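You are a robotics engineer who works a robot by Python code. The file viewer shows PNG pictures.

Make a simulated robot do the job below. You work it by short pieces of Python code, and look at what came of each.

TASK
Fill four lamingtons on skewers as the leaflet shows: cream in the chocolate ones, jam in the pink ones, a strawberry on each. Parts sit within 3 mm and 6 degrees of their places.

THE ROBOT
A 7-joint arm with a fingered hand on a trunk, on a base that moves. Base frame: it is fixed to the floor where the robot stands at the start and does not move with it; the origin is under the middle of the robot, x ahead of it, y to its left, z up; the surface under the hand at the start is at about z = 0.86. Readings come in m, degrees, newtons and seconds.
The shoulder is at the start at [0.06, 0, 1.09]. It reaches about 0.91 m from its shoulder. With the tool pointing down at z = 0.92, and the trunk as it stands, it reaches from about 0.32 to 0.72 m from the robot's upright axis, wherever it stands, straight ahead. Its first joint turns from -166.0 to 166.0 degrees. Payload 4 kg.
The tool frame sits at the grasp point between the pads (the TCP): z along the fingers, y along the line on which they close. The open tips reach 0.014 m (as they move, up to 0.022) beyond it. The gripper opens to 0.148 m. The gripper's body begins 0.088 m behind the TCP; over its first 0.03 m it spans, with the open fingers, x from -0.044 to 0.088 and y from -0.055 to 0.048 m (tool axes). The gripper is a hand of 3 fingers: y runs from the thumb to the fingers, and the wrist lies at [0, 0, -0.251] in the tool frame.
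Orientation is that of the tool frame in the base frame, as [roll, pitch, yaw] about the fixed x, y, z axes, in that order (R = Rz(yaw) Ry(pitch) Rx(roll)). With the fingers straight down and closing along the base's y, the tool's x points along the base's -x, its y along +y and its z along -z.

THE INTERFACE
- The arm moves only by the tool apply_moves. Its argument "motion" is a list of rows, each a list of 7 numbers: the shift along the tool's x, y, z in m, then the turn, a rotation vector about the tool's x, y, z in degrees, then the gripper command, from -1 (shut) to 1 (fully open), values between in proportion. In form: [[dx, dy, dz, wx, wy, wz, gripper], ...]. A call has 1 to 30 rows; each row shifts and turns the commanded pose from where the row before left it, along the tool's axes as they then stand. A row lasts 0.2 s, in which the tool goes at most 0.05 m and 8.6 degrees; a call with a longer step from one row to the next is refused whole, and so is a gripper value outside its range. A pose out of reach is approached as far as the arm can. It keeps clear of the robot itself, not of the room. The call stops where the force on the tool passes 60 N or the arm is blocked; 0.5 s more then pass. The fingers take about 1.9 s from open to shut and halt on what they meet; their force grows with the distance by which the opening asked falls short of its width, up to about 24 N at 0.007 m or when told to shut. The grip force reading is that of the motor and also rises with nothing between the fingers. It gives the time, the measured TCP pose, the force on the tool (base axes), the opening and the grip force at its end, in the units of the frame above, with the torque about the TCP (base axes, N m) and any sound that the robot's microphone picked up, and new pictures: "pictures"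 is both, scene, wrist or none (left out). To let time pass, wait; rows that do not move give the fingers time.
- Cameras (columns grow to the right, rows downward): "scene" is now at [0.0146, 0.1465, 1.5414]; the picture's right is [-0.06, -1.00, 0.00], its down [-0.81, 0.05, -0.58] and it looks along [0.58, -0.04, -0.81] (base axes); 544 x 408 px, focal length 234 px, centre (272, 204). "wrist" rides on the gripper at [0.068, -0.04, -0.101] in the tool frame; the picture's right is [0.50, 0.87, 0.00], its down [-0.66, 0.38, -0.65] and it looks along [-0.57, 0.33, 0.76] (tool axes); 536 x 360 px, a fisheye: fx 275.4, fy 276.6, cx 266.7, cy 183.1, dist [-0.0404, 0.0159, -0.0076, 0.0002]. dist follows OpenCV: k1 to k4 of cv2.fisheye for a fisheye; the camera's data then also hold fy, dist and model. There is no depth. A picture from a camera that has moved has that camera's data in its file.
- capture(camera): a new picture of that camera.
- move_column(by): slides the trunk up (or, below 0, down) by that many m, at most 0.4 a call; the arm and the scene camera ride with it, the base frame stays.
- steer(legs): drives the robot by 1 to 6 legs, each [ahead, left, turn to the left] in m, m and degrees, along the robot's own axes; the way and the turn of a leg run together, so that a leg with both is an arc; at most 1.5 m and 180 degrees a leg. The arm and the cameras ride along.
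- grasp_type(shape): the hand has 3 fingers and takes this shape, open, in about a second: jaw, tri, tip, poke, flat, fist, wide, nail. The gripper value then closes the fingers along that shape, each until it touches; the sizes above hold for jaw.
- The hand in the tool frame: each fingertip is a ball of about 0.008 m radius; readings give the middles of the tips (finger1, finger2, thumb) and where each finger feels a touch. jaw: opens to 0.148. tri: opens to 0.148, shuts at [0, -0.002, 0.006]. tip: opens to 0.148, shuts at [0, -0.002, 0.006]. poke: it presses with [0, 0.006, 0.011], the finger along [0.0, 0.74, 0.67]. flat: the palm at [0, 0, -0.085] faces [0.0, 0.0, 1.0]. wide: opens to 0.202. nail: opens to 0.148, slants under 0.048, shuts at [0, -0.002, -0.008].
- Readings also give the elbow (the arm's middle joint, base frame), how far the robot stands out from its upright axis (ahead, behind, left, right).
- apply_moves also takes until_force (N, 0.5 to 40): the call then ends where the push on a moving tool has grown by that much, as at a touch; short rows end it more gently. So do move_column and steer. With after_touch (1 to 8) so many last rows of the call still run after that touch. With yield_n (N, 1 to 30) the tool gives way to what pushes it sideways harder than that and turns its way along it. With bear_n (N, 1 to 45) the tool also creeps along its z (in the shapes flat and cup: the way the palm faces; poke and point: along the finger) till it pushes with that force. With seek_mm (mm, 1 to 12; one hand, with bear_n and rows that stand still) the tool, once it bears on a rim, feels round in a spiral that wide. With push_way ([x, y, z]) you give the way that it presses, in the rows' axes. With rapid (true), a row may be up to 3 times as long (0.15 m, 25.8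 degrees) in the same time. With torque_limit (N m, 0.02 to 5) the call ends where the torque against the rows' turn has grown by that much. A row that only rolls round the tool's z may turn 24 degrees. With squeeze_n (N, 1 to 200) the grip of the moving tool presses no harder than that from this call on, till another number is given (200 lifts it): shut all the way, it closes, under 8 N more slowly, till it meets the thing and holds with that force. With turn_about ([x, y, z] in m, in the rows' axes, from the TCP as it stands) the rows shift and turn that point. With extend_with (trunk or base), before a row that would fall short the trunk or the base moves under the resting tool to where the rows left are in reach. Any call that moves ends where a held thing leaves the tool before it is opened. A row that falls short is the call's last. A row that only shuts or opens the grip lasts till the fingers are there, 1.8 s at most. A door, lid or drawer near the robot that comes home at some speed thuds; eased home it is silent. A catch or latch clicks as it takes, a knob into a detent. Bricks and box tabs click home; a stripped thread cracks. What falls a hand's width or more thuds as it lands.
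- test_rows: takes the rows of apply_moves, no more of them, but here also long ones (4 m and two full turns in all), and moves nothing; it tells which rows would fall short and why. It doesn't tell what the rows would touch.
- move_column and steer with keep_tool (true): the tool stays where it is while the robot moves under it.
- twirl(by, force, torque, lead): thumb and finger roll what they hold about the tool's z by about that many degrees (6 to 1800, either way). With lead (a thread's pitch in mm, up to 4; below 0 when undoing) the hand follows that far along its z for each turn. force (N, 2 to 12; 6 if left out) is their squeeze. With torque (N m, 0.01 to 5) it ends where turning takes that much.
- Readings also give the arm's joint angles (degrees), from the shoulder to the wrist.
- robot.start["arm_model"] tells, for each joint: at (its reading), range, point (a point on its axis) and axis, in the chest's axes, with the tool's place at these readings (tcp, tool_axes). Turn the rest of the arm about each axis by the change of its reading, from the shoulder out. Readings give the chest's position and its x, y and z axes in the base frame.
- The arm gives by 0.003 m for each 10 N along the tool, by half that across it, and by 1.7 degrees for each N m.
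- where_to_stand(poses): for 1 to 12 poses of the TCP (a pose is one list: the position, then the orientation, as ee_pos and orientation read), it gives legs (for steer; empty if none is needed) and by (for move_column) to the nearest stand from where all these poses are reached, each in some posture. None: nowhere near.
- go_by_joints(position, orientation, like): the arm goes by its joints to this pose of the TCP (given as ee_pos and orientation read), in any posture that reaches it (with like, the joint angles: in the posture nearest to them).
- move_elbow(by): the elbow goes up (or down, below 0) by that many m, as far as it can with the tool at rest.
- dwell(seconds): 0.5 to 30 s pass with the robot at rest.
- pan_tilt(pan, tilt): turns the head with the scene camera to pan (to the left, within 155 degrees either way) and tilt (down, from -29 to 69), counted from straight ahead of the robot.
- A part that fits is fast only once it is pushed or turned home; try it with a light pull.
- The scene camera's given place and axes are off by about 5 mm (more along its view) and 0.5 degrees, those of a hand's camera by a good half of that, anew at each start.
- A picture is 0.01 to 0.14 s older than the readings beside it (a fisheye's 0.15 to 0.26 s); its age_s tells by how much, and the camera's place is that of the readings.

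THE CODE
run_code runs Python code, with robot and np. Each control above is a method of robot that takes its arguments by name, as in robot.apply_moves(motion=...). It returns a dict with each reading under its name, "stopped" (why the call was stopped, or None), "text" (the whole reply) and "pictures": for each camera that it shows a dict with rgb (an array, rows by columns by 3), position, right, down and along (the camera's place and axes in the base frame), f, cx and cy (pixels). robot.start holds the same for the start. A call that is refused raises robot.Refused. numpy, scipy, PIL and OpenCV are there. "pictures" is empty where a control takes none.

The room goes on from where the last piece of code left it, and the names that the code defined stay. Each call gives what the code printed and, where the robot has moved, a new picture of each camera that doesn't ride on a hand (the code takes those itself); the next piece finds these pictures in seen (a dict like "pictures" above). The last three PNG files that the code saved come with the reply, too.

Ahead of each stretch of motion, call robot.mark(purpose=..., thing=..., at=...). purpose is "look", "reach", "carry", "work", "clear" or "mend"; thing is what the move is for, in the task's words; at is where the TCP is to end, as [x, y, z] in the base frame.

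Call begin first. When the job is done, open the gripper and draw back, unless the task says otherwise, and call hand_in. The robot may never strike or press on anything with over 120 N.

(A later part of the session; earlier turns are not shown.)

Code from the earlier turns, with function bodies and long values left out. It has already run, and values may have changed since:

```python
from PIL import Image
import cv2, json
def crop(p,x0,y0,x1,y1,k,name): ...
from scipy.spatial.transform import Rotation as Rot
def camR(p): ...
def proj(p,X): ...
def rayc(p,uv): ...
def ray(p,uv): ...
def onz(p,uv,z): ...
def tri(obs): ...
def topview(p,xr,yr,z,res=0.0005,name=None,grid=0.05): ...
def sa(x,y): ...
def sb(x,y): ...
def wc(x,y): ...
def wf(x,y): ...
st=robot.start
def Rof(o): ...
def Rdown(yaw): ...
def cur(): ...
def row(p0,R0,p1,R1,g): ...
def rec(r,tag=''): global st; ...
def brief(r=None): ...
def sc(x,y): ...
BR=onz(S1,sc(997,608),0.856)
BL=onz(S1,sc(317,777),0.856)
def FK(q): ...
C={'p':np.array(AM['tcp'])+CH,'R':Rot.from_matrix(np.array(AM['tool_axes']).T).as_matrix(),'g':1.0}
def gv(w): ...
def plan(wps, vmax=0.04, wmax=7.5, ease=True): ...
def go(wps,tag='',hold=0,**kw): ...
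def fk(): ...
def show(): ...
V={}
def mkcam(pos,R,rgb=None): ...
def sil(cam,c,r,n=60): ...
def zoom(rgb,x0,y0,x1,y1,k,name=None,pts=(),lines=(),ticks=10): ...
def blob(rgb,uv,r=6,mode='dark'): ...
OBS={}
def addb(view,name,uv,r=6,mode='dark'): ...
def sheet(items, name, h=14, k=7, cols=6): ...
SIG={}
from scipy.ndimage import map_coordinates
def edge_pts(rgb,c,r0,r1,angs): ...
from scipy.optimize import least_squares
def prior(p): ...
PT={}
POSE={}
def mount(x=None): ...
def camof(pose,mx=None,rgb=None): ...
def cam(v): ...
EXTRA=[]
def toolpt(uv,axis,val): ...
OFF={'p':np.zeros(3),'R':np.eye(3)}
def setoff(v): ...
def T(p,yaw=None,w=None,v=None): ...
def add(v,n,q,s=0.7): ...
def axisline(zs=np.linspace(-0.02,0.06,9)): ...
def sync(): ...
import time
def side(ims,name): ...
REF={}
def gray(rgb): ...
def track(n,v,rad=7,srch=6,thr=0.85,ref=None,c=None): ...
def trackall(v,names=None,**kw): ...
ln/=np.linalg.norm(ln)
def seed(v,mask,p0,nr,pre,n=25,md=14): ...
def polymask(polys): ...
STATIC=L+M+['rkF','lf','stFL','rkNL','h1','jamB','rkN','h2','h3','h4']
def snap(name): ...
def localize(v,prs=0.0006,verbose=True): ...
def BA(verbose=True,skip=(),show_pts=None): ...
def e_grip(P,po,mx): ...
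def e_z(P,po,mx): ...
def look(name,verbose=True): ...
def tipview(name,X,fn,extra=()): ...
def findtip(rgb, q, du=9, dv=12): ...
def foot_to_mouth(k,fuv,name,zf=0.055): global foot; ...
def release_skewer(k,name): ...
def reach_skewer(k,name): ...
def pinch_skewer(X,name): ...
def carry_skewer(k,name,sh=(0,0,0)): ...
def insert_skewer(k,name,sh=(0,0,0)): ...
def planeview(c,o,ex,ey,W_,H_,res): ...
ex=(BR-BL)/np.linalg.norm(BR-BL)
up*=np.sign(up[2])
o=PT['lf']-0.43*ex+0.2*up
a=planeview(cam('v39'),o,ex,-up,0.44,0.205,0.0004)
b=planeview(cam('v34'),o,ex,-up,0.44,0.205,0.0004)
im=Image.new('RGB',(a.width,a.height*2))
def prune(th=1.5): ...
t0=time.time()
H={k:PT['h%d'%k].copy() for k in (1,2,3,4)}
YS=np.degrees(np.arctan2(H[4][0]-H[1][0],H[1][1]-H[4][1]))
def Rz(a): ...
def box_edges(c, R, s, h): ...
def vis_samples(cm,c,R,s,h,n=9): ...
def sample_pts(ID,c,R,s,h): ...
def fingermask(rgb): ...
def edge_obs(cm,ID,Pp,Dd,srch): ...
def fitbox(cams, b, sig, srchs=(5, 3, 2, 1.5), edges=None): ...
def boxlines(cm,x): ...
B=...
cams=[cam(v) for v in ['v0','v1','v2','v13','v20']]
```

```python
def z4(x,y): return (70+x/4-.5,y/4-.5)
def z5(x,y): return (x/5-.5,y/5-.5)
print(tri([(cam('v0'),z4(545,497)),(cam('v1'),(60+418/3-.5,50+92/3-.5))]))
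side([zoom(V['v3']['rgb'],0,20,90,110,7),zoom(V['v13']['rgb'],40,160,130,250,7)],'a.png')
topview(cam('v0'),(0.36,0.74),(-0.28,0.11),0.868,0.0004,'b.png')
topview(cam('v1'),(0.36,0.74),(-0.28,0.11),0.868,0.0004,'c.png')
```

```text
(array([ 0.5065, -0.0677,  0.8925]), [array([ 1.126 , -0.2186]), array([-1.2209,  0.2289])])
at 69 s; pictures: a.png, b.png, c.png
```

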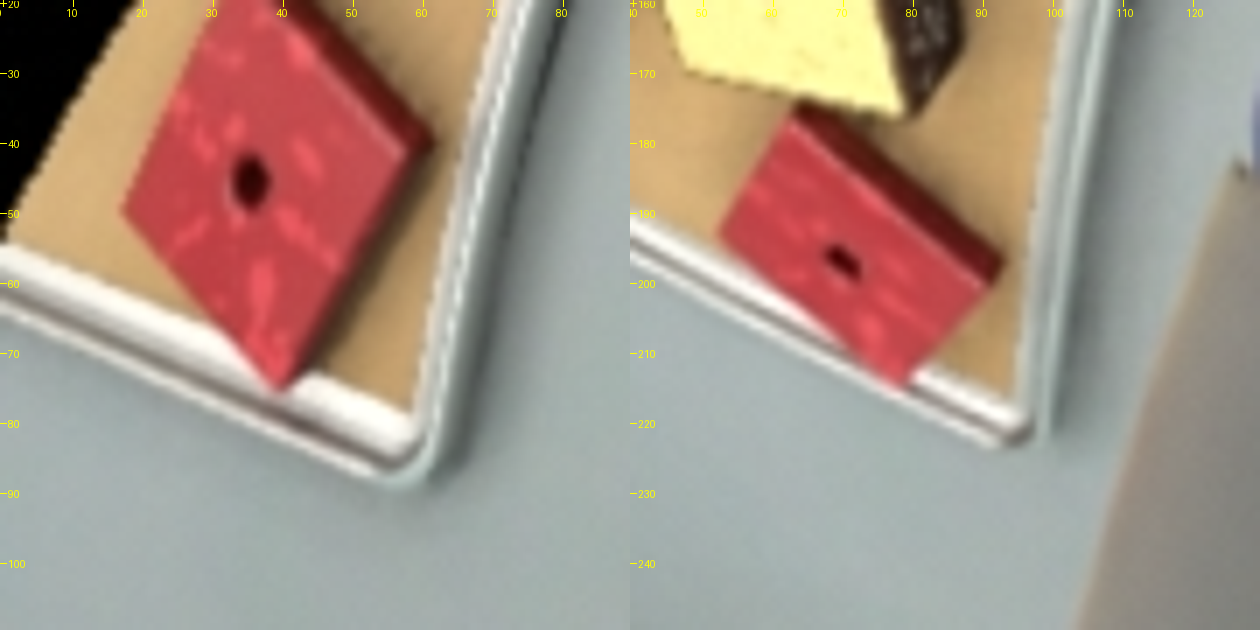

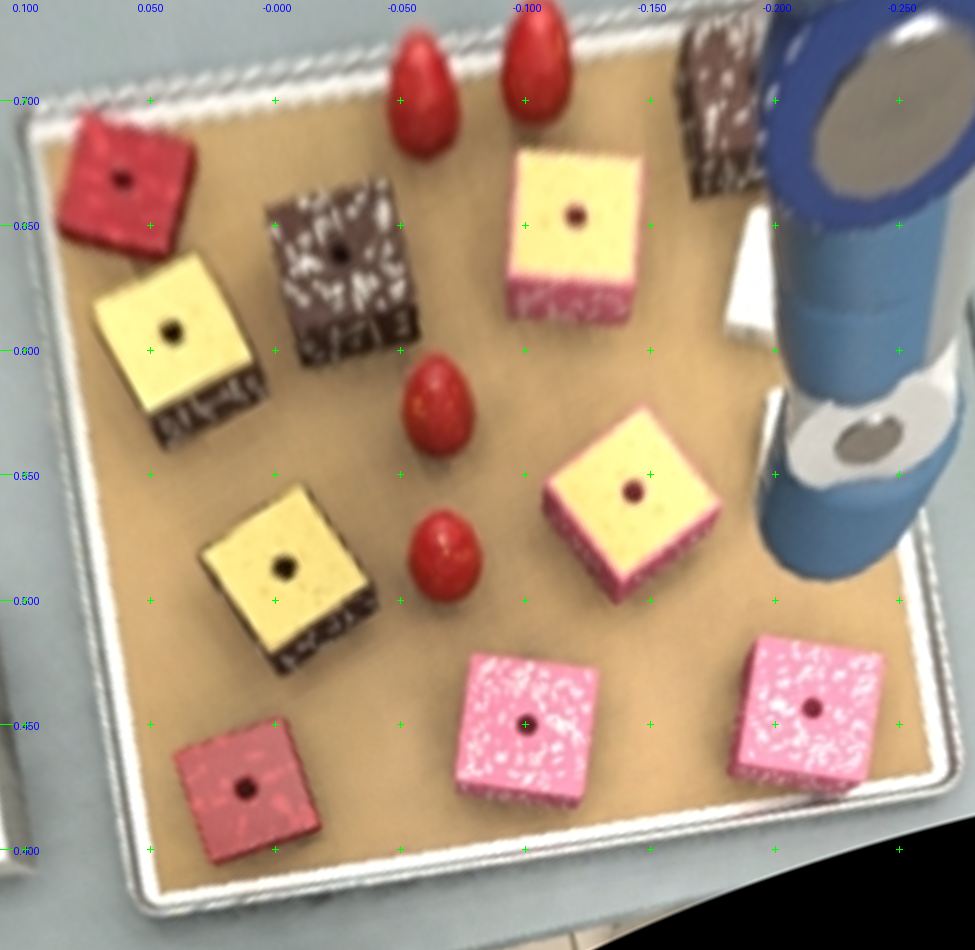

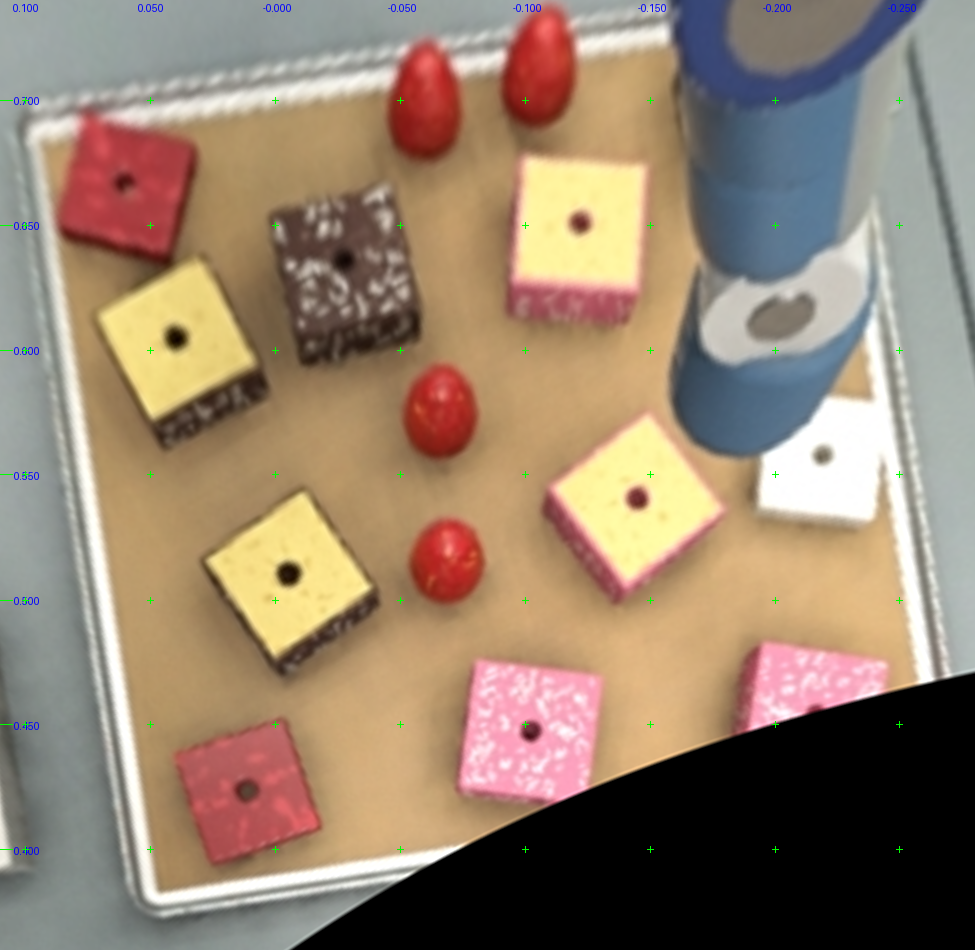

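```python
for n in B:
    thin=B[n][2]<0.875; B[n][4]=0.046 if thin else 0.048; B[n][5]=0.008 if thin else 0.020
ST={'st1':np.array([0.5085,-0.0665]),'st2':np.array([0.568,-0.0645]),'st3':np.array([0.685,-0.057]),'st4':np.array([0.699,-0.102])}
TRAY=np.array([[0.384,0.048],[0.688,0.094],[0.736,-0.22],[0.432,-0.265]])
ONTRAY=set(B)|set(ST)
FD=np.array([[0.866,0.5,0],[-0.866,0.5,0],[0,-1,0]])
def sdbox(p,b):
    q=np.abs(Rz(b[3])[:2,:2].T@(p-b[:2]))-b[4]/2; return np.linalg.norm(np.maximum(q,0))+min(q.max(),0)
def sdrim(p):
    d=[]
    for i in range(4):
        a,b=TRAY[i],TRAY[(i+1)%4]; t=(b-a)/np.linalg.norm(b-a); d.append((p-a)@np.array([t[1],-t[0]]))
    return min(d)   # >0 inside
def clear(n,psi,w,present):
    c=B[n][:2] if n in B else ST[n]; r=w/2+0.008; best=(1,None); rim=[]
    for f in FD:
        u=(Rdown(psi)@f)[:2]; rim.append(sdrim(c+u*(r+0.002)))
        for m in present:
            if m==n: continue
            for rr in (r+0.002,r+0.006):
                if m in B and B[m][5]<0.01 and rr>r+0.003: continue
                p=c+u*rr; d=(sdbox(p,B[m]) if m in B else np.linalg.norm(p-ST[m])-0.0145)-0.010
                if d<best[0]: best=(d,m)
    return best,np.round(np.array(rim)*1e3)
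pres=set(ONTRAY)
for n in ['cbA','pbA','cbB','pbB','jamA','whA','jamB','whB','ptA','ctA','ptB','ctB']:
    print(n,B[n][:4])
    for k in range(-4,4):
        psi=B[n][3]+30*k
        if -75<psi<46:
            (d,m),rim=clear(n,psi,0.066,pres); pl=[YS+30*k+90*j for j in range(-3,4) if (k+3*j)%2]; pl=min(pl,key=lambda a:abs(a-psi))
            print('   psi %.0f clear %.1f %s rim %s place %.0f'%(psi,d*1e3,m,rim,pl))
    pres.discard(n)
```

```text
cbA [ 0.5053 -0.0072  0.8811 35.658 ]
   psi -54 clear 18.3 st2 rim [30. 96. 73.] place -80
   psi -24 clear 3.5 st1 rim [34. 75. 88.] place 40
   psi 6 clear -11.9 st1 rim [ 49.  53. 109.] place -20
   psi 36 clear 3.4 jamA rim [ 69.  37. 111.] place 100
pbA [ 0.5324 -0.1401  0.8835 38.3363]
   psi -52 clear 7.6 st1 rim [118.  87.  81.] place -80
   psi -22 clear 12.4 whA rim [ 97. 109.  72.] place 40
   psi 8 clear -0.5 whA rim [ 81. 130.  66.] place -20
   psi 38 clear 10.4 whA rim [ 75. 140.  72.] place 100
cbB [ 0.5952  0.0363  0.8818 27.5523]
   psi -62 clear 1.6 ctA rim [ 1. 68. 57.] place -80
   psi -32 clear -1.9 jamB rim [ 3. 51. 76.] place 40
   psi -2 clear -7.0 ctA rim [15. 29. 85.] place -20
   psi 28 clear -10.0 ctA rim [35. 11. 84.] place 100
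pbB [ 0.6399 -0.119   0.8812 -4.9132]
   psi -65 clear 7.9 ctB rim [ 70.  49. 102.] place -140
   psi -35 clear -0.1 st4 rim [92. 38. 83.] place -20
   psi -5 clear -7.7 st4 rim [111.  38.  72.] place -80
   psi 25 clear -5.2 ctB rim [122.  50.  68.] place 40
jamA [ 0.4235  0.0121  0.8712 18.7451]
   psi -71 clear 44.3 st1 rim [ 1. 61. -9.] place -80
   psi -41 clear 48.6 ptA rim [-1. 56.  1.] place 40
   psi -11 clear 30.1 ptA rim [ 6. 34. 19.] place -20
   psi 19 clear 32.2 ptA rim [-7. 14. 41.] place 100
whA [ 0.5561 -0.2172  0.871  -6.0278]
   psi -66 clear 8.9 whB rim [71. -1. 18.] place -140
   psi -36 clear -10.6 whB rim [71. 18. -2.] place -20
   psi -6 clear -2.1 whB rim [ 59.  41. -12.] place -80
   psi 24 clear 15.5 whB rim [ 40.  60. -12.] place 40
jamB [  0.6646   0.0597   0.8708 -14.4961]
   psi -74 clear 40.4 ctA rim [-9.  3. 36.] place -140
   psi -44 clear 17.0 ctA rim [-12. -11.  56.] place -20
   psi -14 clear 6.5 ctA rim [ -4. -14.  45.] place -80
   psi 16 clear 26.9 ctA rim [14. -6. 23.] place 40
   psi 46 clear 40.4 ctA rim [36. -9.  3.] place -20
whB [  0.6252  -0.2077   0.8714 -13.4786]
   psi -73 clear 15.8 ctB rim [68. -5. 22.] place -140
   psi -43 clear -5.9 ctB rim [71. 12.  2.] place -20
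   psi -13 clear -15.2 ctB rim [ 62.  34. -12.] place -80
   psi 17 clear -5.1 ctB rim [ 44.  55. -14.] place 40
ptA [ 0.4442 -0.1     0.8829 -7.5567]
   psi -68 clear 34.9 st1 rim [49. 67. -5.] place -140
   psi -38 clear 18.9 st1 rim [27. 78.  6.] place -20
   psi -8 clear 1.5 st1 rim [ 7. 79. 25.] place -80
   psi 22 clear 11.4 st1 rim [-4. 68. 47.] place 40
ctA [ 0.6254 -0.0281  0.8825 14.1964]
   psi -46 clear -2.9 st3 rim [ 69.  41. 115.] place 40
   psi -16 clear 18.3 st3 rim [76. 38. 98.] place -20
   psi 14 clear 26.2 st3 rim [94. 45. 76.] place 100
   psi 44 clear 2.8 st3 rim [116.  62.  55.] place 40
ptB [ 0.4508 -0.2096  0.8814 -8.8218]
   psi -69 clear 84.5 st1 rim [ 40.  20. -15.] place -140
   psi -39 clear 99.7 st1 rim [18. 39. -5.] place -20
   psi -9 clear 102.4 st1 rim [-2. 62. 11.] place -80
   psi 21 clear 85.7 st1 rim [-14.  59.  10.] place 40
ctB [ 0.6883 -0.187   0.8837  6.7958]
   psi -53 clear 17.1 st4 rim [41.  6. 19.] place -140
   psi -23 clear 36.7 st4 rim [62. -1.  3.] place -20
   psi 7 clear 38.4 st4 rim [62.  4. -3.] place -80
   psi 37 clear 18.0 st4 rim [41. 19.  2.] place 40
at 69 s; pictures: none, as the robot has not moved
```

```python
def flow(pts,R1=None,g1=None,vmax=0.042,v0=0.012,v1=0.008,acc=0.011,turn=(0.08,0.9),cut=0.02):
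    # smooth path from the commanded pose through pts (commanded coordinates); returns waypoints, one per row
    P_=[C['p'].copy()]+[np.array(p,float) for p in pts]; Q=[P_[0]]
    for i in range(1,len(P_)-1):
        a,b,c=P_[i-1],P_[i],P_[i+1]; la,lc=np.linalg.norm(a-b),np.linalg.norm(c-b); A=b+(a-b)*min(0.5,cut/la); Cc=b+(c-b)*min(0.5,cut/lc)
        Q+=[(1-t)**2*A+2*t*(1-t)*b+t*t*Cc for t in np.linspace(0,1,9)]
    Q.append(P_[-1]); Q=np.array(Q); s=np.r_[0,np.cumsum(np.linalg.norm(np.diff(Q,axis=0),axis=1)+1e-9)]; Ltot=s[-1]
    R0=C['R']; rv=np.zeros(3) if R1 is None else Rot.from_matrix(R0.T@R1).as_rotvec(); ang=np.degrees(np.linalg.norm(rv))
    for n in range(1,60):
        k=np.arange(n); v=np.minimum(vmax,np.minimum(v0+acc*k,v1+acc*k[::-1]))
        if v.sum()>=Ltot and ang*(v.max()/v.sum())/(turn[1]-turn[0])<=8.2: break
    ss=np.cumsum(v)/v.sum(); out=[]
    for u in ss:
        p=np.array([np.interp(u*Ltot,s,Q[:,j]) for j in range(3)]); a=np.clip((u-turn[0])/(turn[1]-turn[0]),0,1)
        out.append((p,R0@Rot.from_rotvec(rv*a).as_matrix(),g1,0.05))
    return out
def Tp(p): return np.array(p,float)-OFF['p']
def TR(yaw): return OFF['R'].T@Rdown(yaw)
def yawof(R): return np.degrees(np.arctan2(-R[1,0],-R[0,0]))
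def here(): return C['p']+OFF['p']
def showbox(c,xs,fn=None,k=5,pts=(),box=(150,60,380,270),lines=()):
    return zoom(c['rgb'],*box,k,fn,lines=sum([boxlines(c,x) for x in xs],[])+list(lines),pts=pts,ticks=0)
def refit(n,name,srchs=(8,5,3,1.5)):
    c=cam(name); b=B[n]; thin=b[5]<0.01
    x,nn,e=fitbox([c],b[:6],[0.003,0.003,0.0003,4,0.0007,0.0005],srchs=srchs); print(n,'fit',x[:6],nn,round(e,2),'shift mm',np.round((x[:2]-b[:2])*1e3,1)); return x
WOPEN=0.066
def reach_piece(n,k,name,zh=0.925):
    global PSI
    b=B[n]; PSI=b[3]+30*k; robot.mark(purpose='reach',thing=THING[n[:2]],at=[b[0],b[1],ZG[n[:2]]])
    h=here(); d=np.append(b[:2]-h[:2],0); L_=np.linalg.norm(d); d/=L_; t=np.array([b[0],b[1],0])
    go(flow([Tp(h+d*L_*0.6+[0,0,0.004]),Tp(t+[0,0,0.958]),Tp(t+[0,0,zh])],TR(PSI),gv(WOPEN),cut=0.025,turn=(0.05,0.88)),hold=1,wmax=8.5)
    c=look(name); x=refit(n,name); showbox(c,[x],'a.png'); return x
THING={'cb':'chocolate bottom half','pb':'pink bottom half','ja':'jam layer','wh':'cream layer','ct':'chocolate top half','pt':'pink top half','st':'strawberry'}
ZG={'cb':0.881,'pb':0.881,'ct':0.881,'pt':0.881,'ja':0.878,'wh':0.878}
OFF['p']=np.array([-0.002,-0.001,0.001])
x=reach_piece('cbA',-3,'v40'); crop(V['v40'],0,0,536,360,2,'b.png'); print(st['fingertips'])
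```

```text
t 72.2 cmd [ 0.5073 -0.0062  0.924 ] ee [0.508, -0.0073, 0.9281] fk [ 0.5084 -0.0079  0.9278] ori [-179.9, 0.0, 125.4] F [0.6, 0.4, 0.1] w 0.0666 gf 0.2 trunk -0.525
    {"joints allow a turn about the tool's z of": [270.0, -180.0]}
v40 pose [ 0.5081 -0.0078  0.9281] d [-0.01  0.13  0.12] [ 0.01 -0.    0.01] n 1 rms 0.09
off [ 0.8647 -1.5825  4.0984] [-0.2857  0.0424  0.0544]
cbA fit [ 0.5059 -0.0069  0.8811 35.5726  0.0458  0.0251] 59 0.13 shift mm [0.7 0.3]
[[0.0356, 0.0203, 0.0061], [-0.0351, 0.0205, 0.006], [0.0006, -0.0417, 0.0063]]
at 72 s; pictures: scene, a.png, b.png
```

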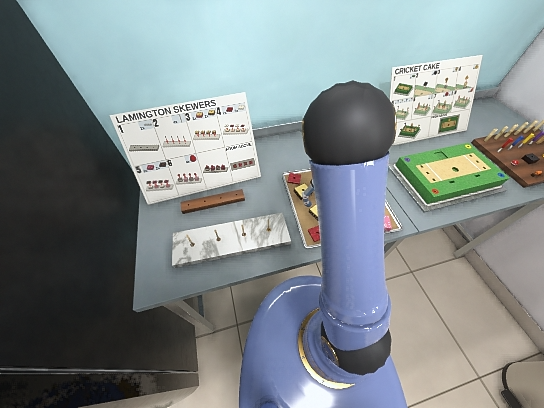

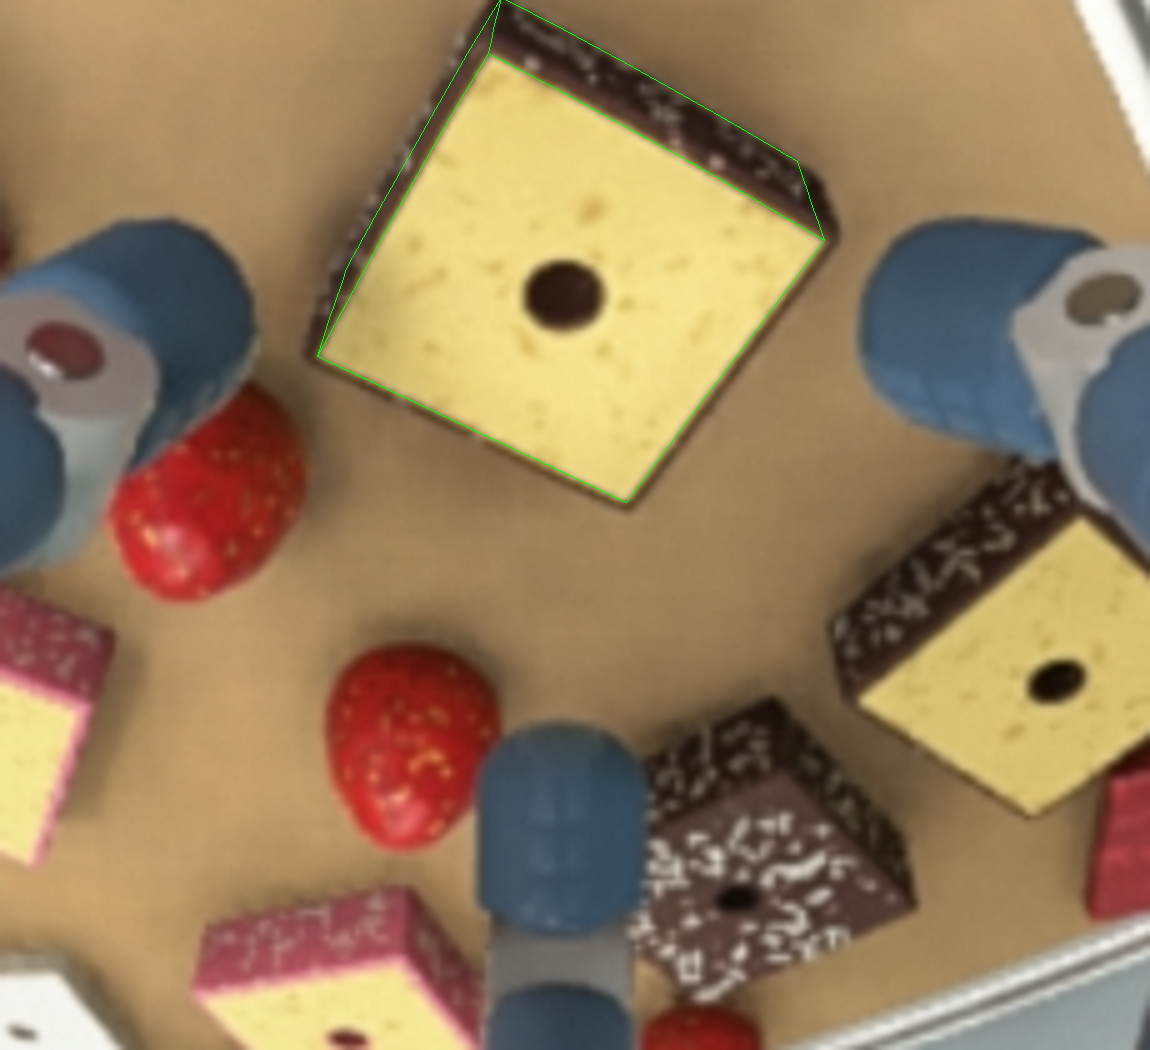

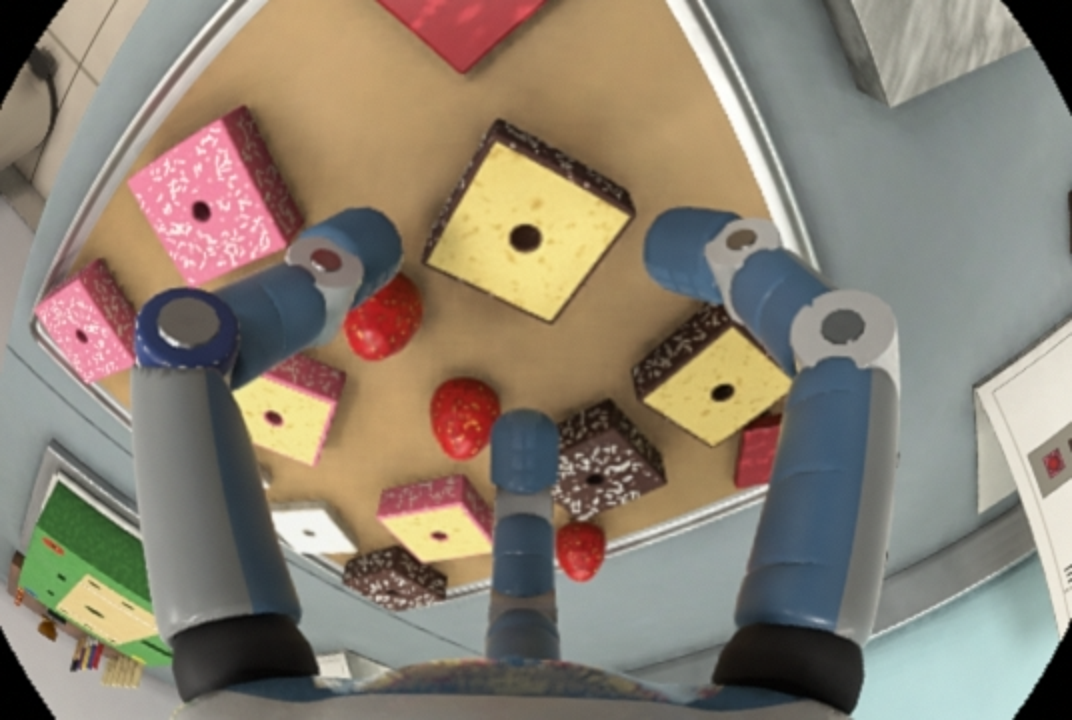

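```python
for n,q,r_ in [('cbA',(526,237),11),('cbB',(722,392),8),('ptA',(201,211),7),('ptB',(82,335),5),('pbA',(273,417),6),('pbB',(439,536),6),('whB',(308,533),5)]:
    addb('v40',n,wc(*q),r_,'red'); SIG[('v40',n)]=0.4
def e_top(P,po,mx): return np.array([(P[n][2]-P['cbA'][2])/0.0004 for n in ['cbB','pbA','pbB','ptA','ptB']])
EXTRA.append(e_top)
BA(verbose=False,show_pts=['h1','h2','h3','h4','cbA','cbB','pbA','pbB','ptA','ptB','jamB'])
print([(n,np.round(proj(cam('v40'),PT[n])-q,1)) for (v,n),q in OBS.items() if v=='v40' and n in PT], POSE['v40'][0])
H={k:PT['h%d'%k].copy() for k in (1,2,3,4)}
for n in ['cbA','cbB','pbA','pbB','ptA','ptB']: B[n][:3]=PT[n]
def rebaseR(Rerr):
    C['R']=Rerr@C['R']; OFF['R']=np.eye(3)
rebaseR(Rot.from_rotvec([-0.26,-0.04,0.14],degrees=True).as_matrix()); V['v40']['cmd']=(C['p'].copy(),C['R'].copy())
_setoff=setoff
def setoff(v):
    p,R=POSE.get(v) or prior(V[v]); pc,Rc=V[v]['cmd']; OFF['p']=p-pc; e=Rot.from_matrix(R@Rc.T).as_rotvec(degrees=True)
    print('off',np.round(OFF['p']*1e3,1),np.round(e,2))
setoff('v40')
def holefit(c,X,r=None):
    q=proj(c,X); r=r or 0.0068*275/np.linalg.norm(X-c['position']); q=blob(c['rgb'],q,r,'red'); return q,onz(c,q,X[2])
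def descend_piece(n,name,X,yaw):
    k=round((PSI-yaw)/30); z=ZG[n[:2]]
    go(flow([Tp([X[0],X[1],z+0.025]),Tp([X[0],X[1],z])],TR(yaw+30*k),None,vmax=0.018,v0=0.012,v1=0.005,acc=0.007,turn=(0,0.5)),hold=1)
    c=look(name); q,X2=holefit(c,np.array([X[0],X[1],B[n][2]])); po=POSE[name]; print('hole',q,X2,'in tool',po[1].T@(X2-po[0])); return c,X2
q,X=holefit(cam('v40'),B['cbA'][:3]); print(X)
c,X2=descend_piece('cbA','v41',X,35.6); showbox(c,[np.r_[X2,35.6,0.048,0.02]],'a.png',k=3,box=(100,50,420,300),pts=[proj(c,X2)],lines=[axisline()])
```

```text
mount mm [ 2.89  1.03 -0.85] deg [-0.45  0.21 -0.33] sd [0.41 0.25 1.11] [0.06 0.05 0.05] finger [10.15  2.41  0.21] cost 201.9 985
cbA [ 0.5055 -0.0071  0.8811] [0.5 0.3 1.2]
cbB [0.596  0.0363 0.8811] [0.7 0.3 1.3]
h1 [0.3968 0.4047 0.8803] [0.4 0.5 1.2]
h2 [0.4105 0.3261 0.8802] [0.4 0.8 1.3]
h3 [0.4241 0.2473 0.8806] [0.4 0.4 1.2]
h4 [0.4377 0.1686 0.8803] [0.4 0.3 1.2]
jamB [0.6648 0.0599 0.8706] [0.7 0.4 1.3]
pbA [ 0.5345 -0.1409  0.8811] [0.7 0.6 1.3]
pbB [ 0.6402 -0.1189  0.8811] [0.9 0.6 1.3]
ptA [ 0.4455 -0.1     0.881 ] [0.6 0.5 1.3]
ptB [ 0.4518 -0.2097  0.881 ] [0.7 0.8 1.3]
extra [array([0.5, 1.1]), array([ 0.3, -0. ,  0.2, -0.2,  0. ,  0.5,  0.3, -0.4, -0.1]), array([-0.2]), array([ 0.2, -0. ,  0.1, -0.2, -0.2])]
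[('lf', array([0.2, 0.1])), ('cbA', array([ 0., -0.])), ('cbB', array([-0.1,  0.1])), ('ptA', array([-0.1, -0. ])), ('ptB', array([-0.1, -0. ])), ('pbA', array([-0.1, -0.1])), ('pbB', array([ 0., -0.]))] [ 0.5077 -0.008   0.9282]
off [ 0.4 -1.8  4.2] [-0.03  0.09 -0.11]
[ 0.5055 -0.0072  0.8811]
t 73.4 cmd [ 0.5051 -0.0054  0.8768] ee [0.5044, -0.0053, 0.8801] fk [ 0.5056 -0.0066  0.8807] ori [-179.9, 0.0, 125.4] F [0.6, 0.4, 0.3] w 0.0666 gf 0.0 trunk -0.525
    {"joints allow a turn about the tool's z of": [270.0, -180.0]}
v41 pose [ 0.5048 -0.0053  0.881 ] d [-0.1   0.52  0.46] [ 0.02 -0.02  0.03] n 1 rms 0.37
off [-0.2  0.1  4.3] [-0.06  0.05 -0.1 ]
hole [258.1572 171.2825] [ 0.5052 -0.0069  0.8811] in tool [-0.0015 -0.0007 -0.0001]
at 73 s; pictures: scene, a.png
```

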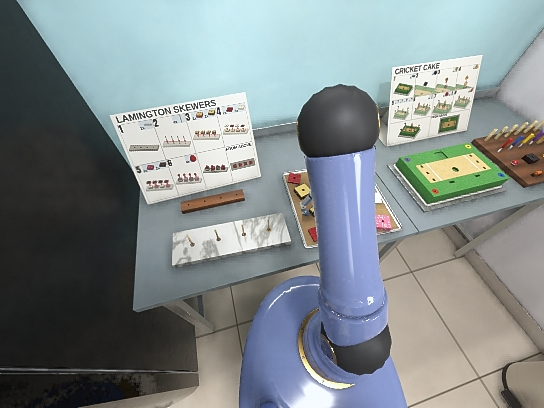

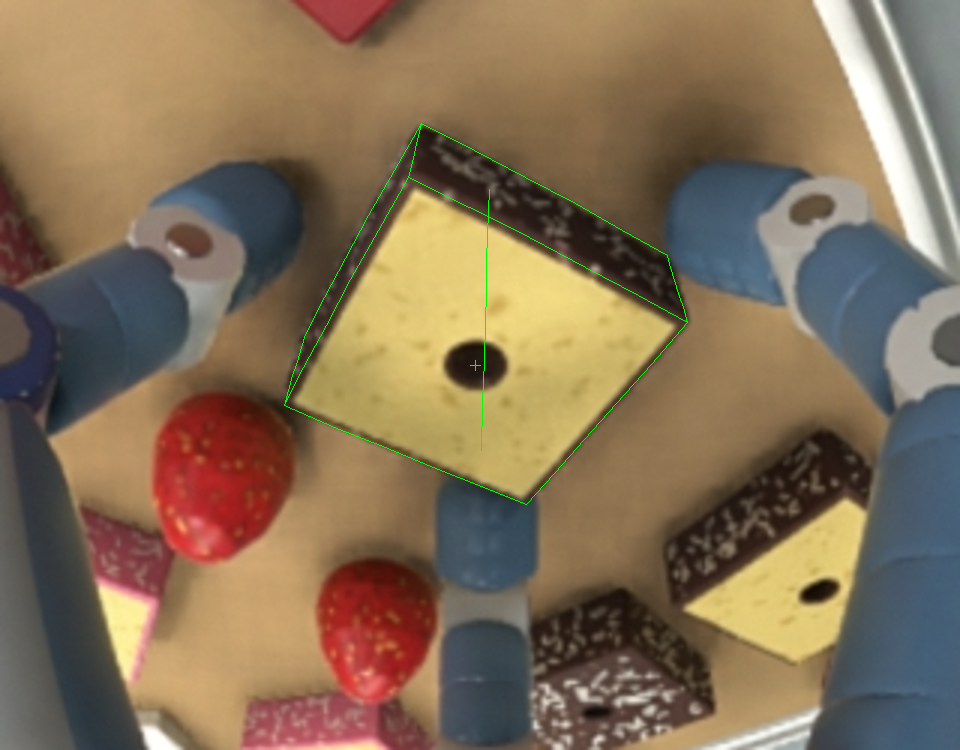

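```python
def toolcam(name): return camof((np.zeros(3),Rdown(0)),rgb=V[name]['rgb'])
def inhand(name,n,x0,fn='a.png',srchs=(6,4,2.5,1.5)):
    # x0=[x,y,ztop,yaw] in the hand's upright frame (origin TCP, axes as the base's at yaw 0)
    c=toolcam(name); kind=n[:2]
    q,X=holefit(c,np.array(x0[:3]))if kind!='ct' else (None,np.array(x0[:3]))
    if kind in('cb','pb'): b=[*X,x0[3],0.0457,0.02]; ed=(0,)
    elif kind in('ja','wh'): b=[*X,x0[3],0.046,0.008]; ed=(0,1,2)
    else: b=[*X,x0[3],0.048,0.02]; ed=(0,1,2)
    x,nn,e=fitbox([c],b,[0.002,0.002,0.002,5,0.0001,0.0002,3,3],srchs=srchs,edges=ed)
    q,X=holefit(c,x[:3]); print('inhand',np.round(x[:3]*1e3,1),'yaw %.1f tilt %.1f %.1f'%(x[3],x[6],x[7]),nn,round(e,2),'hole',np.round(X*1e3,1))
    showbox(c,[x],fn,k=4,box=(130,60,400,270),pts=[q],lines=[axisline()]); return x
go([(C['p'],None,-1)],hold=3,squeeze_n=6)
p=snap('v42'); print(st['fingertips']); IH=inhand('v42','cbA',[0,0,0.0001,0])
```

```text
t 75.2 cmd [ 0.5051 -0.0054  0.8768] ee [0.5044, -0.0054, 0.8804] fk [ 0.5047 -0.0066  0.8803] ori [-179.8, 0.0, 125.6] F [1.2, 0.3, -0.2] w 0.0527 gf 6.3 trunk -0.525
    {'mean force': [0.09, -0.01, 0.12], 'touch': [[0.026, 0.0176, 0.0064], [-0.0235, 0.0171, 0.006], [-0.0005, -0.0257, 0.0048]], "joints allow a turn about the tool's z of": [270.0, -180.0]}
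[[0.0313, 0.0168, 0.0059], [-0.0297, 0.0175, 0.0058], [0.0003, -0.0318, 0.0049]]
inhand [ 0.6 -0.4  0.7] yaw 1.7 tilt -0.3 -0.0 36 0.06 hole [ 0.6 -0.3  0.7]
at 75 s; pictures: scene, a.png
```

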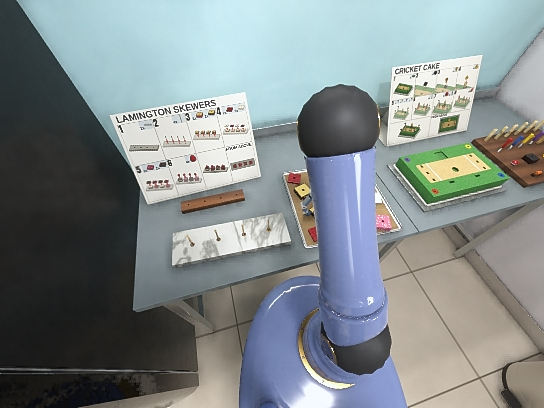

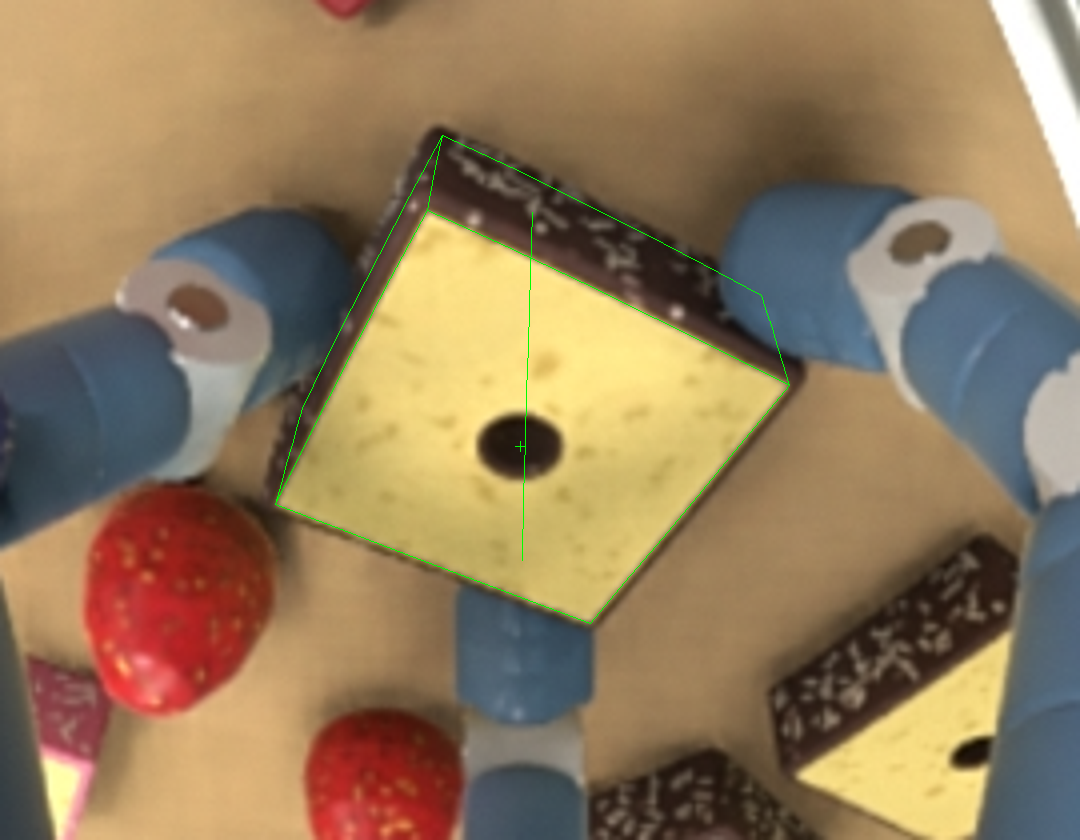

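```python
ZTIP=0.9453
def pose_for(k,IH,psi,ztop):
    # TCP position that puts the held piece's top centre at H[k], height ztop
    return np.array([H[k][0],H[k][1],ztop])-Rz(psi)@IH[:3]
def carry_piece(n,k,m,name):
    global PSI,IH
    h=B[n][5]; PSI=YS+90*m-IH[3]; t=pose_for(k,IH,PSI,ZTIP+0.005+h); zc=t[2]+0.016
    robot.mark(purpose='carry',thing=THING[n[:2]],at=list(pose_for(k,IH,PSI,ZEND[n[:2]])))
    p0=here(); d=np.append(t[:2]-p0[:2],0); L_=np.linalg.norm(d); d/=L_
    r=go(flow([Tp(p0+[0,0,0.045]),Tp(np.append((p0+d*min(0.07,L_*0.3))[:2],zc)),Tp([t[0],t[1],zc]),Tp(t)],TR(PSI),None,v0=0.007,v1=0.006,acc=0.009,cut=0.02,turn=(0.13,0.93)),hold=1,wmax=8.5)
    if r['stopped']: sync()
    c=look(name); IH=inhand(name,n,IH[:4]); po=POSE[name]; X=po[0]+po[1]@Rdown(0).T@IH[:3]
    print('piece over',X,'err mm',np.round((X-H[k])[:2]*1e3,1),'yaw err %.1f'%((yawof(po[1])+IH[3]-YS+45)%90-45))
    zoom(c['rgb'],0,0,536,360,2,'b.png',pts=[proj(c,H[j]) for j in H]+[proj(c,[*H[j][:2],ZTIP]) for j in H],ticks=0)
ZEND={'cb':0.9003,'pb':0.9003,'ja':0.9083,'wh':0.9083,'ct':0.9283,'pt':0.9283}
carry_piece('cbA',1,-1,'v43')
```

```text
t 79.0 cmd [0.3974 0.4053 0.9654] ee [0.3963, 0.4042, 0.9674] fk [0.398  0.4041 0.9684] ori [-179.8, 0.0, 98.5] F [0.4, 0.6, -0.6] w 0.0515 gf 6.1 trunk -0.525
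    {'touch': [[0.0256, 0.0174, 0.0062], [-0.0249, 0.0177, 0.0056], [-0.0005, -0.025, 0.0059]], "joints allow a turn about the tool's z of": [170.0, -260.0]}
v43 pose [0.3973 0.4051 0.969 ] d [0.45 0.96 0.9 ] [ 0.01 -0.08  0.07] n 9 rms 0.74
off [-0.  -0.2  3.6] [-0.01  0.03  0.4 ]
inhand [0.2 0.2 1.6] yaw 1.0 tilt -1.2 -0.7 36 0.15 hole [-0.2  0.   1.6]
piece over [0.3976 0.4049 0.9705] err mm [0.7 0.2] yaw err -0.3
at 79 s; pictures: scene, a.png, b.png
```

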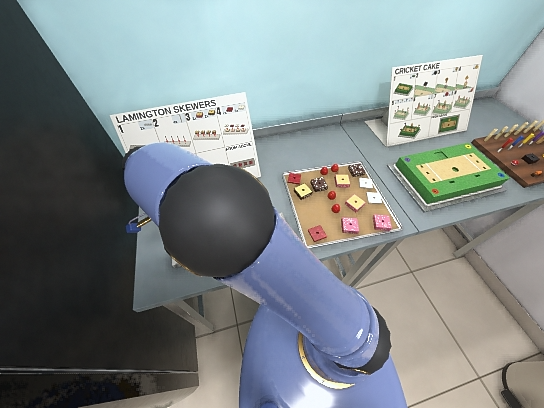

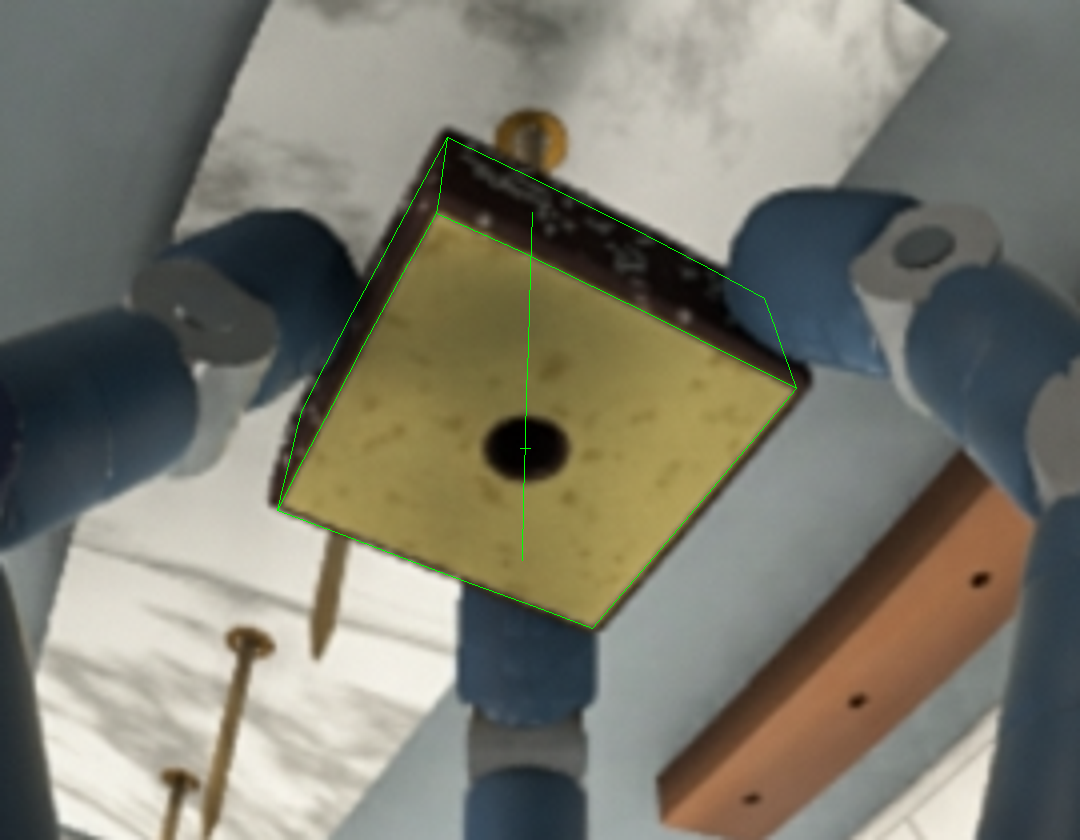

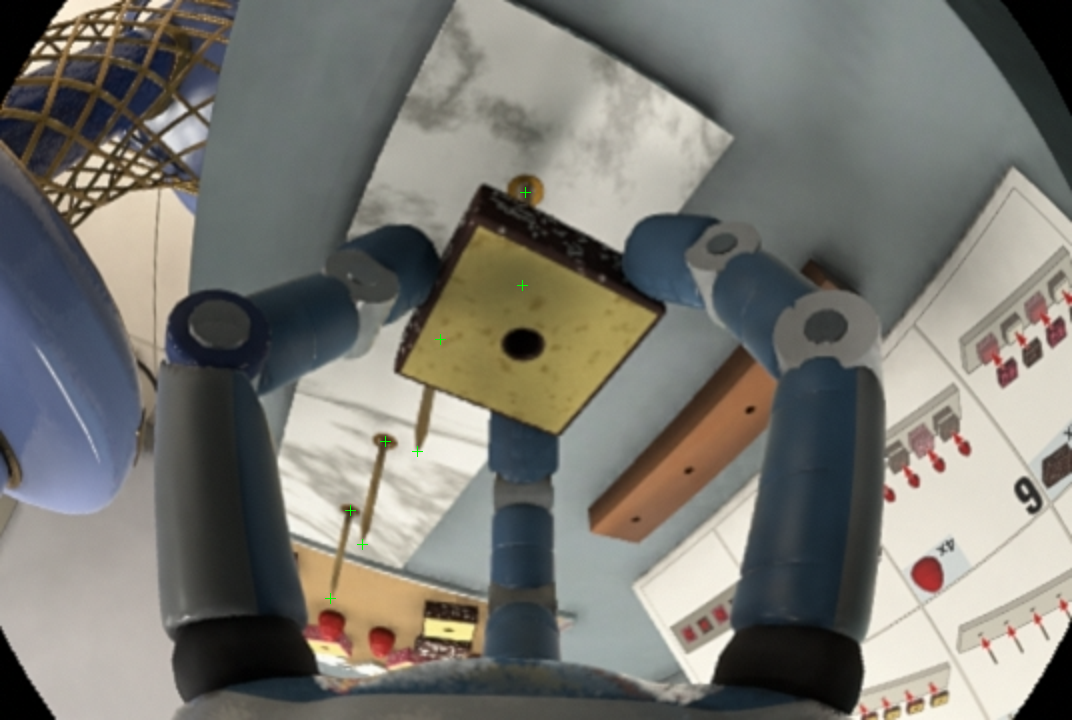

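```python
ZBASE={'cb':0.8803,'pb':0.8803,'ja':0.9003,'wh':0.9003,'ct':0.9083,'pt':0.9083}
def thread_piece(n,k,name,uf=2.5):
    global PSI,IH
    h=B[n][5]; zt=ZBASE[n[:2]]+h; robot.mark(purpose='carry',thing=THING[n[:2]],at=list(pose_for(k,IH,PSI,zt)))
    m=round((PSI+IH[3]-YS)/90); dy=(YS+90*m-IH[3])-yawof(POSE[LASTV()][1]); dy=dy if abs(dy)>0.8 else 0; PSI+=dy
    t=Tp(pose_for(k,IH,PSI,zt)); R1=Rz(dy)@C['R']; z0=C['p'][2]
    r=go([([t[0],t[1],z0-0.002],R1,None,0.005),([t[0],t[1],t[2]+0.004],None,None,0.005),(t+[0,0,-0.006],None,None,0.002)],until_force=uf)
    if r['stopped']: C['p'][2]=fk()[0][2]-OFF['p'][2]-0.0008
    c=look(name); IH=inhand(name,n,IH[:4]); po=POSE[name]; X=po[0]+po[1]@Rdown(0).T@IH[:3]
    err=(X-H[k])[:2]; print('piece top at',X,'want z',zt,'err mm',np.round(err*1e3,1),'yaw err %.1f'%((yawof(po[1])+IH[3]-YS+45)%90-45)); return X,err
def LASTV(): return [v for v in V if v in POSE][-1]
X,err=thread_piece('cbA',1,'v44')
```

```text
t 83.2 cmd [0.3966 0.405  0.8891] ee [0.3963, 0.4041, 0.8981] fk [0.3969 0.4045 0.8985] ori [-179.9, -0.1, 97.9] F [-0.1, -0.1, 0.9] w 0.0527 gf 6.2 trunk -0.525
    {'stopped': "stopped in row 19: the force on the tool changed by as much as was asked; the commanded pose now lies on the row's line, as far along as the tool got", 'touch': [[0.0252, 0.0186, 0.0054], [-0.0244, 0.0173, 0.0064], [-0.001, -0.0249, 0.0053]], "joints allow a turn about the tool's z of": [170.0, -260.0], 'stopped in row 19': "the force on the tool changed by as much as was asked; the commanded pose now lies on the row's line, as far along as the tool got"}
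v44 pose [0.3958 0.4057 0.8977] d [-0.29  1.14 -1.12] [-0.01 -0.07  0.03] n 13 rms 0.78
off [-0.8  0.7  3.6] [ 0.06 -0.01 -0.19]
inhand [-0.8  0.4  3.5] yaw 1.9 tilt 1.4 1.5 34 0.12 hole [0.1 0.4 3.5]
piece top at [0.3961 0.4066 0.9012] want z 0.9003 err mm [-0.8  1.9] yaw err 0.1
at 83 s; pictures: scene, a.png
```

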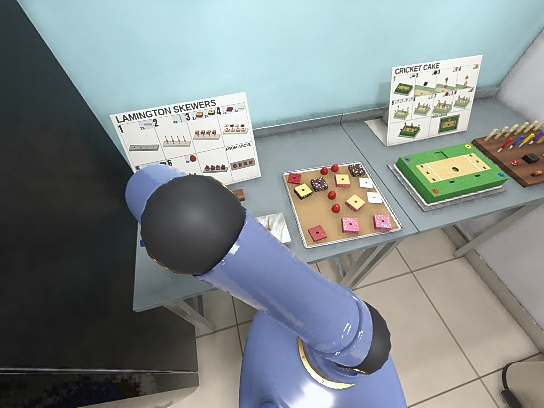

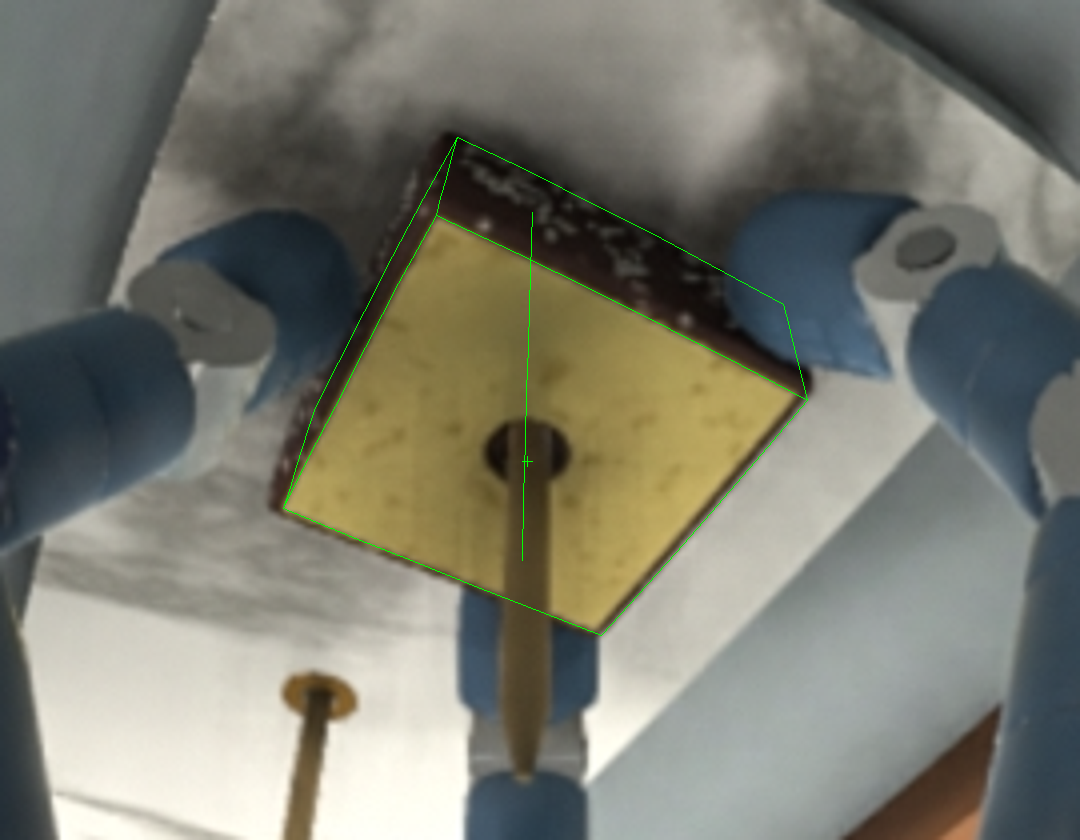

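```python
def yellowcam(c):
    A=c['rgb'].astype(float); y=np.clip(((A[...,1]-A[...,2])/(A[...,1]+25)-0.08)/0.25,0,1)*200; d=dict(c); d['rgb']=np.stack([y]*3,-1).astype(np.uint8); return d
def inhand(name,n,x0,fn='a.png',srchs=(6,4,2.5,1.5),hole=True):
    c=toolcam(name); kind=n[:2]; X=np.array(x0[:3])
    if hole and kind!='ct': q,X=holefit(c,X)
    if kind in('cb','pb'): b=[*X,x0[3],0.0457,0.02]; ed=(0,); cc=yellowcam(c)
    elif kind in('ja','wh'): b=[*X,x0[3],0.046,0.008]; ed=(0,1,2); cc=c
    else: b=[*X,x0[3],0.048,0.02]; ed=(0,1,2); cc=c
    x,nn,e=fitbox([cc],b,[0.002,0.002,0.0007,5,0.0004,0.0002,2,2],srchs=srchs,edges=ed)
    q,X=holefit(c,x[:3]) if hole else (proj(c,x[:3]),x[:3]); print('inhand',np.round(x[:3]*1e3,1),'yaw %.1f side %.1f tilt %.1f %.1f'%(x[3],x[4]*1e3,x[6],x[7]),nn,round(e,2),'hole',np.round(X*1e3,1))
    showbox(c,[x],fn,k=4,box=(130,60,400,270),pts=[q],lines=[axisline()]); return x
for v,hl in [('v42',True),('v43',True),('v44',False)]: IH=inhand(v,'cbA',[0.0003,0,0.001,1.5],hole=hl)
c=cam('v44'); po=POSE['v44']; print('piece',po[0]+po[1]@Rdown(0).T@IH[:3],H[1]); print('tip pred',proj(c,[*H[1][:2],ZTIP]),'tip seen at',onz(c,(260.7,254.5),ZTIP))
print([(n,np.round(proj(c,PT[n])-q,1)) for (v,n),q in OBS.items() if v=='v44' and n in PT])
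zoom(c['rgb'],150,150,330,330,6,'b.png',pts=[proj(c,H[j]) for j in H]+[proj(c,[*H[j][:2],ZTIP]) for j in H])
```

```text
inhand [ 0.3 -0.4  1.3] yaw 1.9 side 47.4 tilt -1.0 0.2 36 0.13 hole [ 0.2 -0.6  1.3]
inhand [-0.   0.3  1.4] yaw 1.3 side 46.8 tilt 0.3 -0.1 36 0.09 hole [-0.   0.1  1.4]
inhand [0.6 0.7 1.4] yaw 1.4 side 47.3 tilt -0.3 0.3 36 0.1 hole [0.6 0.7 1.4]
piece [0.3966 0.4053 0.8991] [0.3968 0.4047 0.8803]
tip pred [259.3679 257.0003] tip seen at [0.3962 0.4063 0.9453]
[('L2', array([-0.3,  0.5])), ('L3', array([-0. ,  0.1])), ('L4', array([-0. ,  0.1])), ('L5', array([-0.1,  0.4])), ('L6', array([-0.1,  0.1])), ('L7', array([-0.2,  0.3])), ('L10', array([0.2, 0.1])), ('L13', array([-0.2,  0.2])), ('L17', array([ 2.4, -2.8])), ('M0', array([ 0.3, -1. ])), ('M4', array([0.3, 0.2])), ('lf', array([0.1, 0.2])), ('stFL', array([-0.2, -0.4]))]
at 83 s; pictures: a.png, b.png
```

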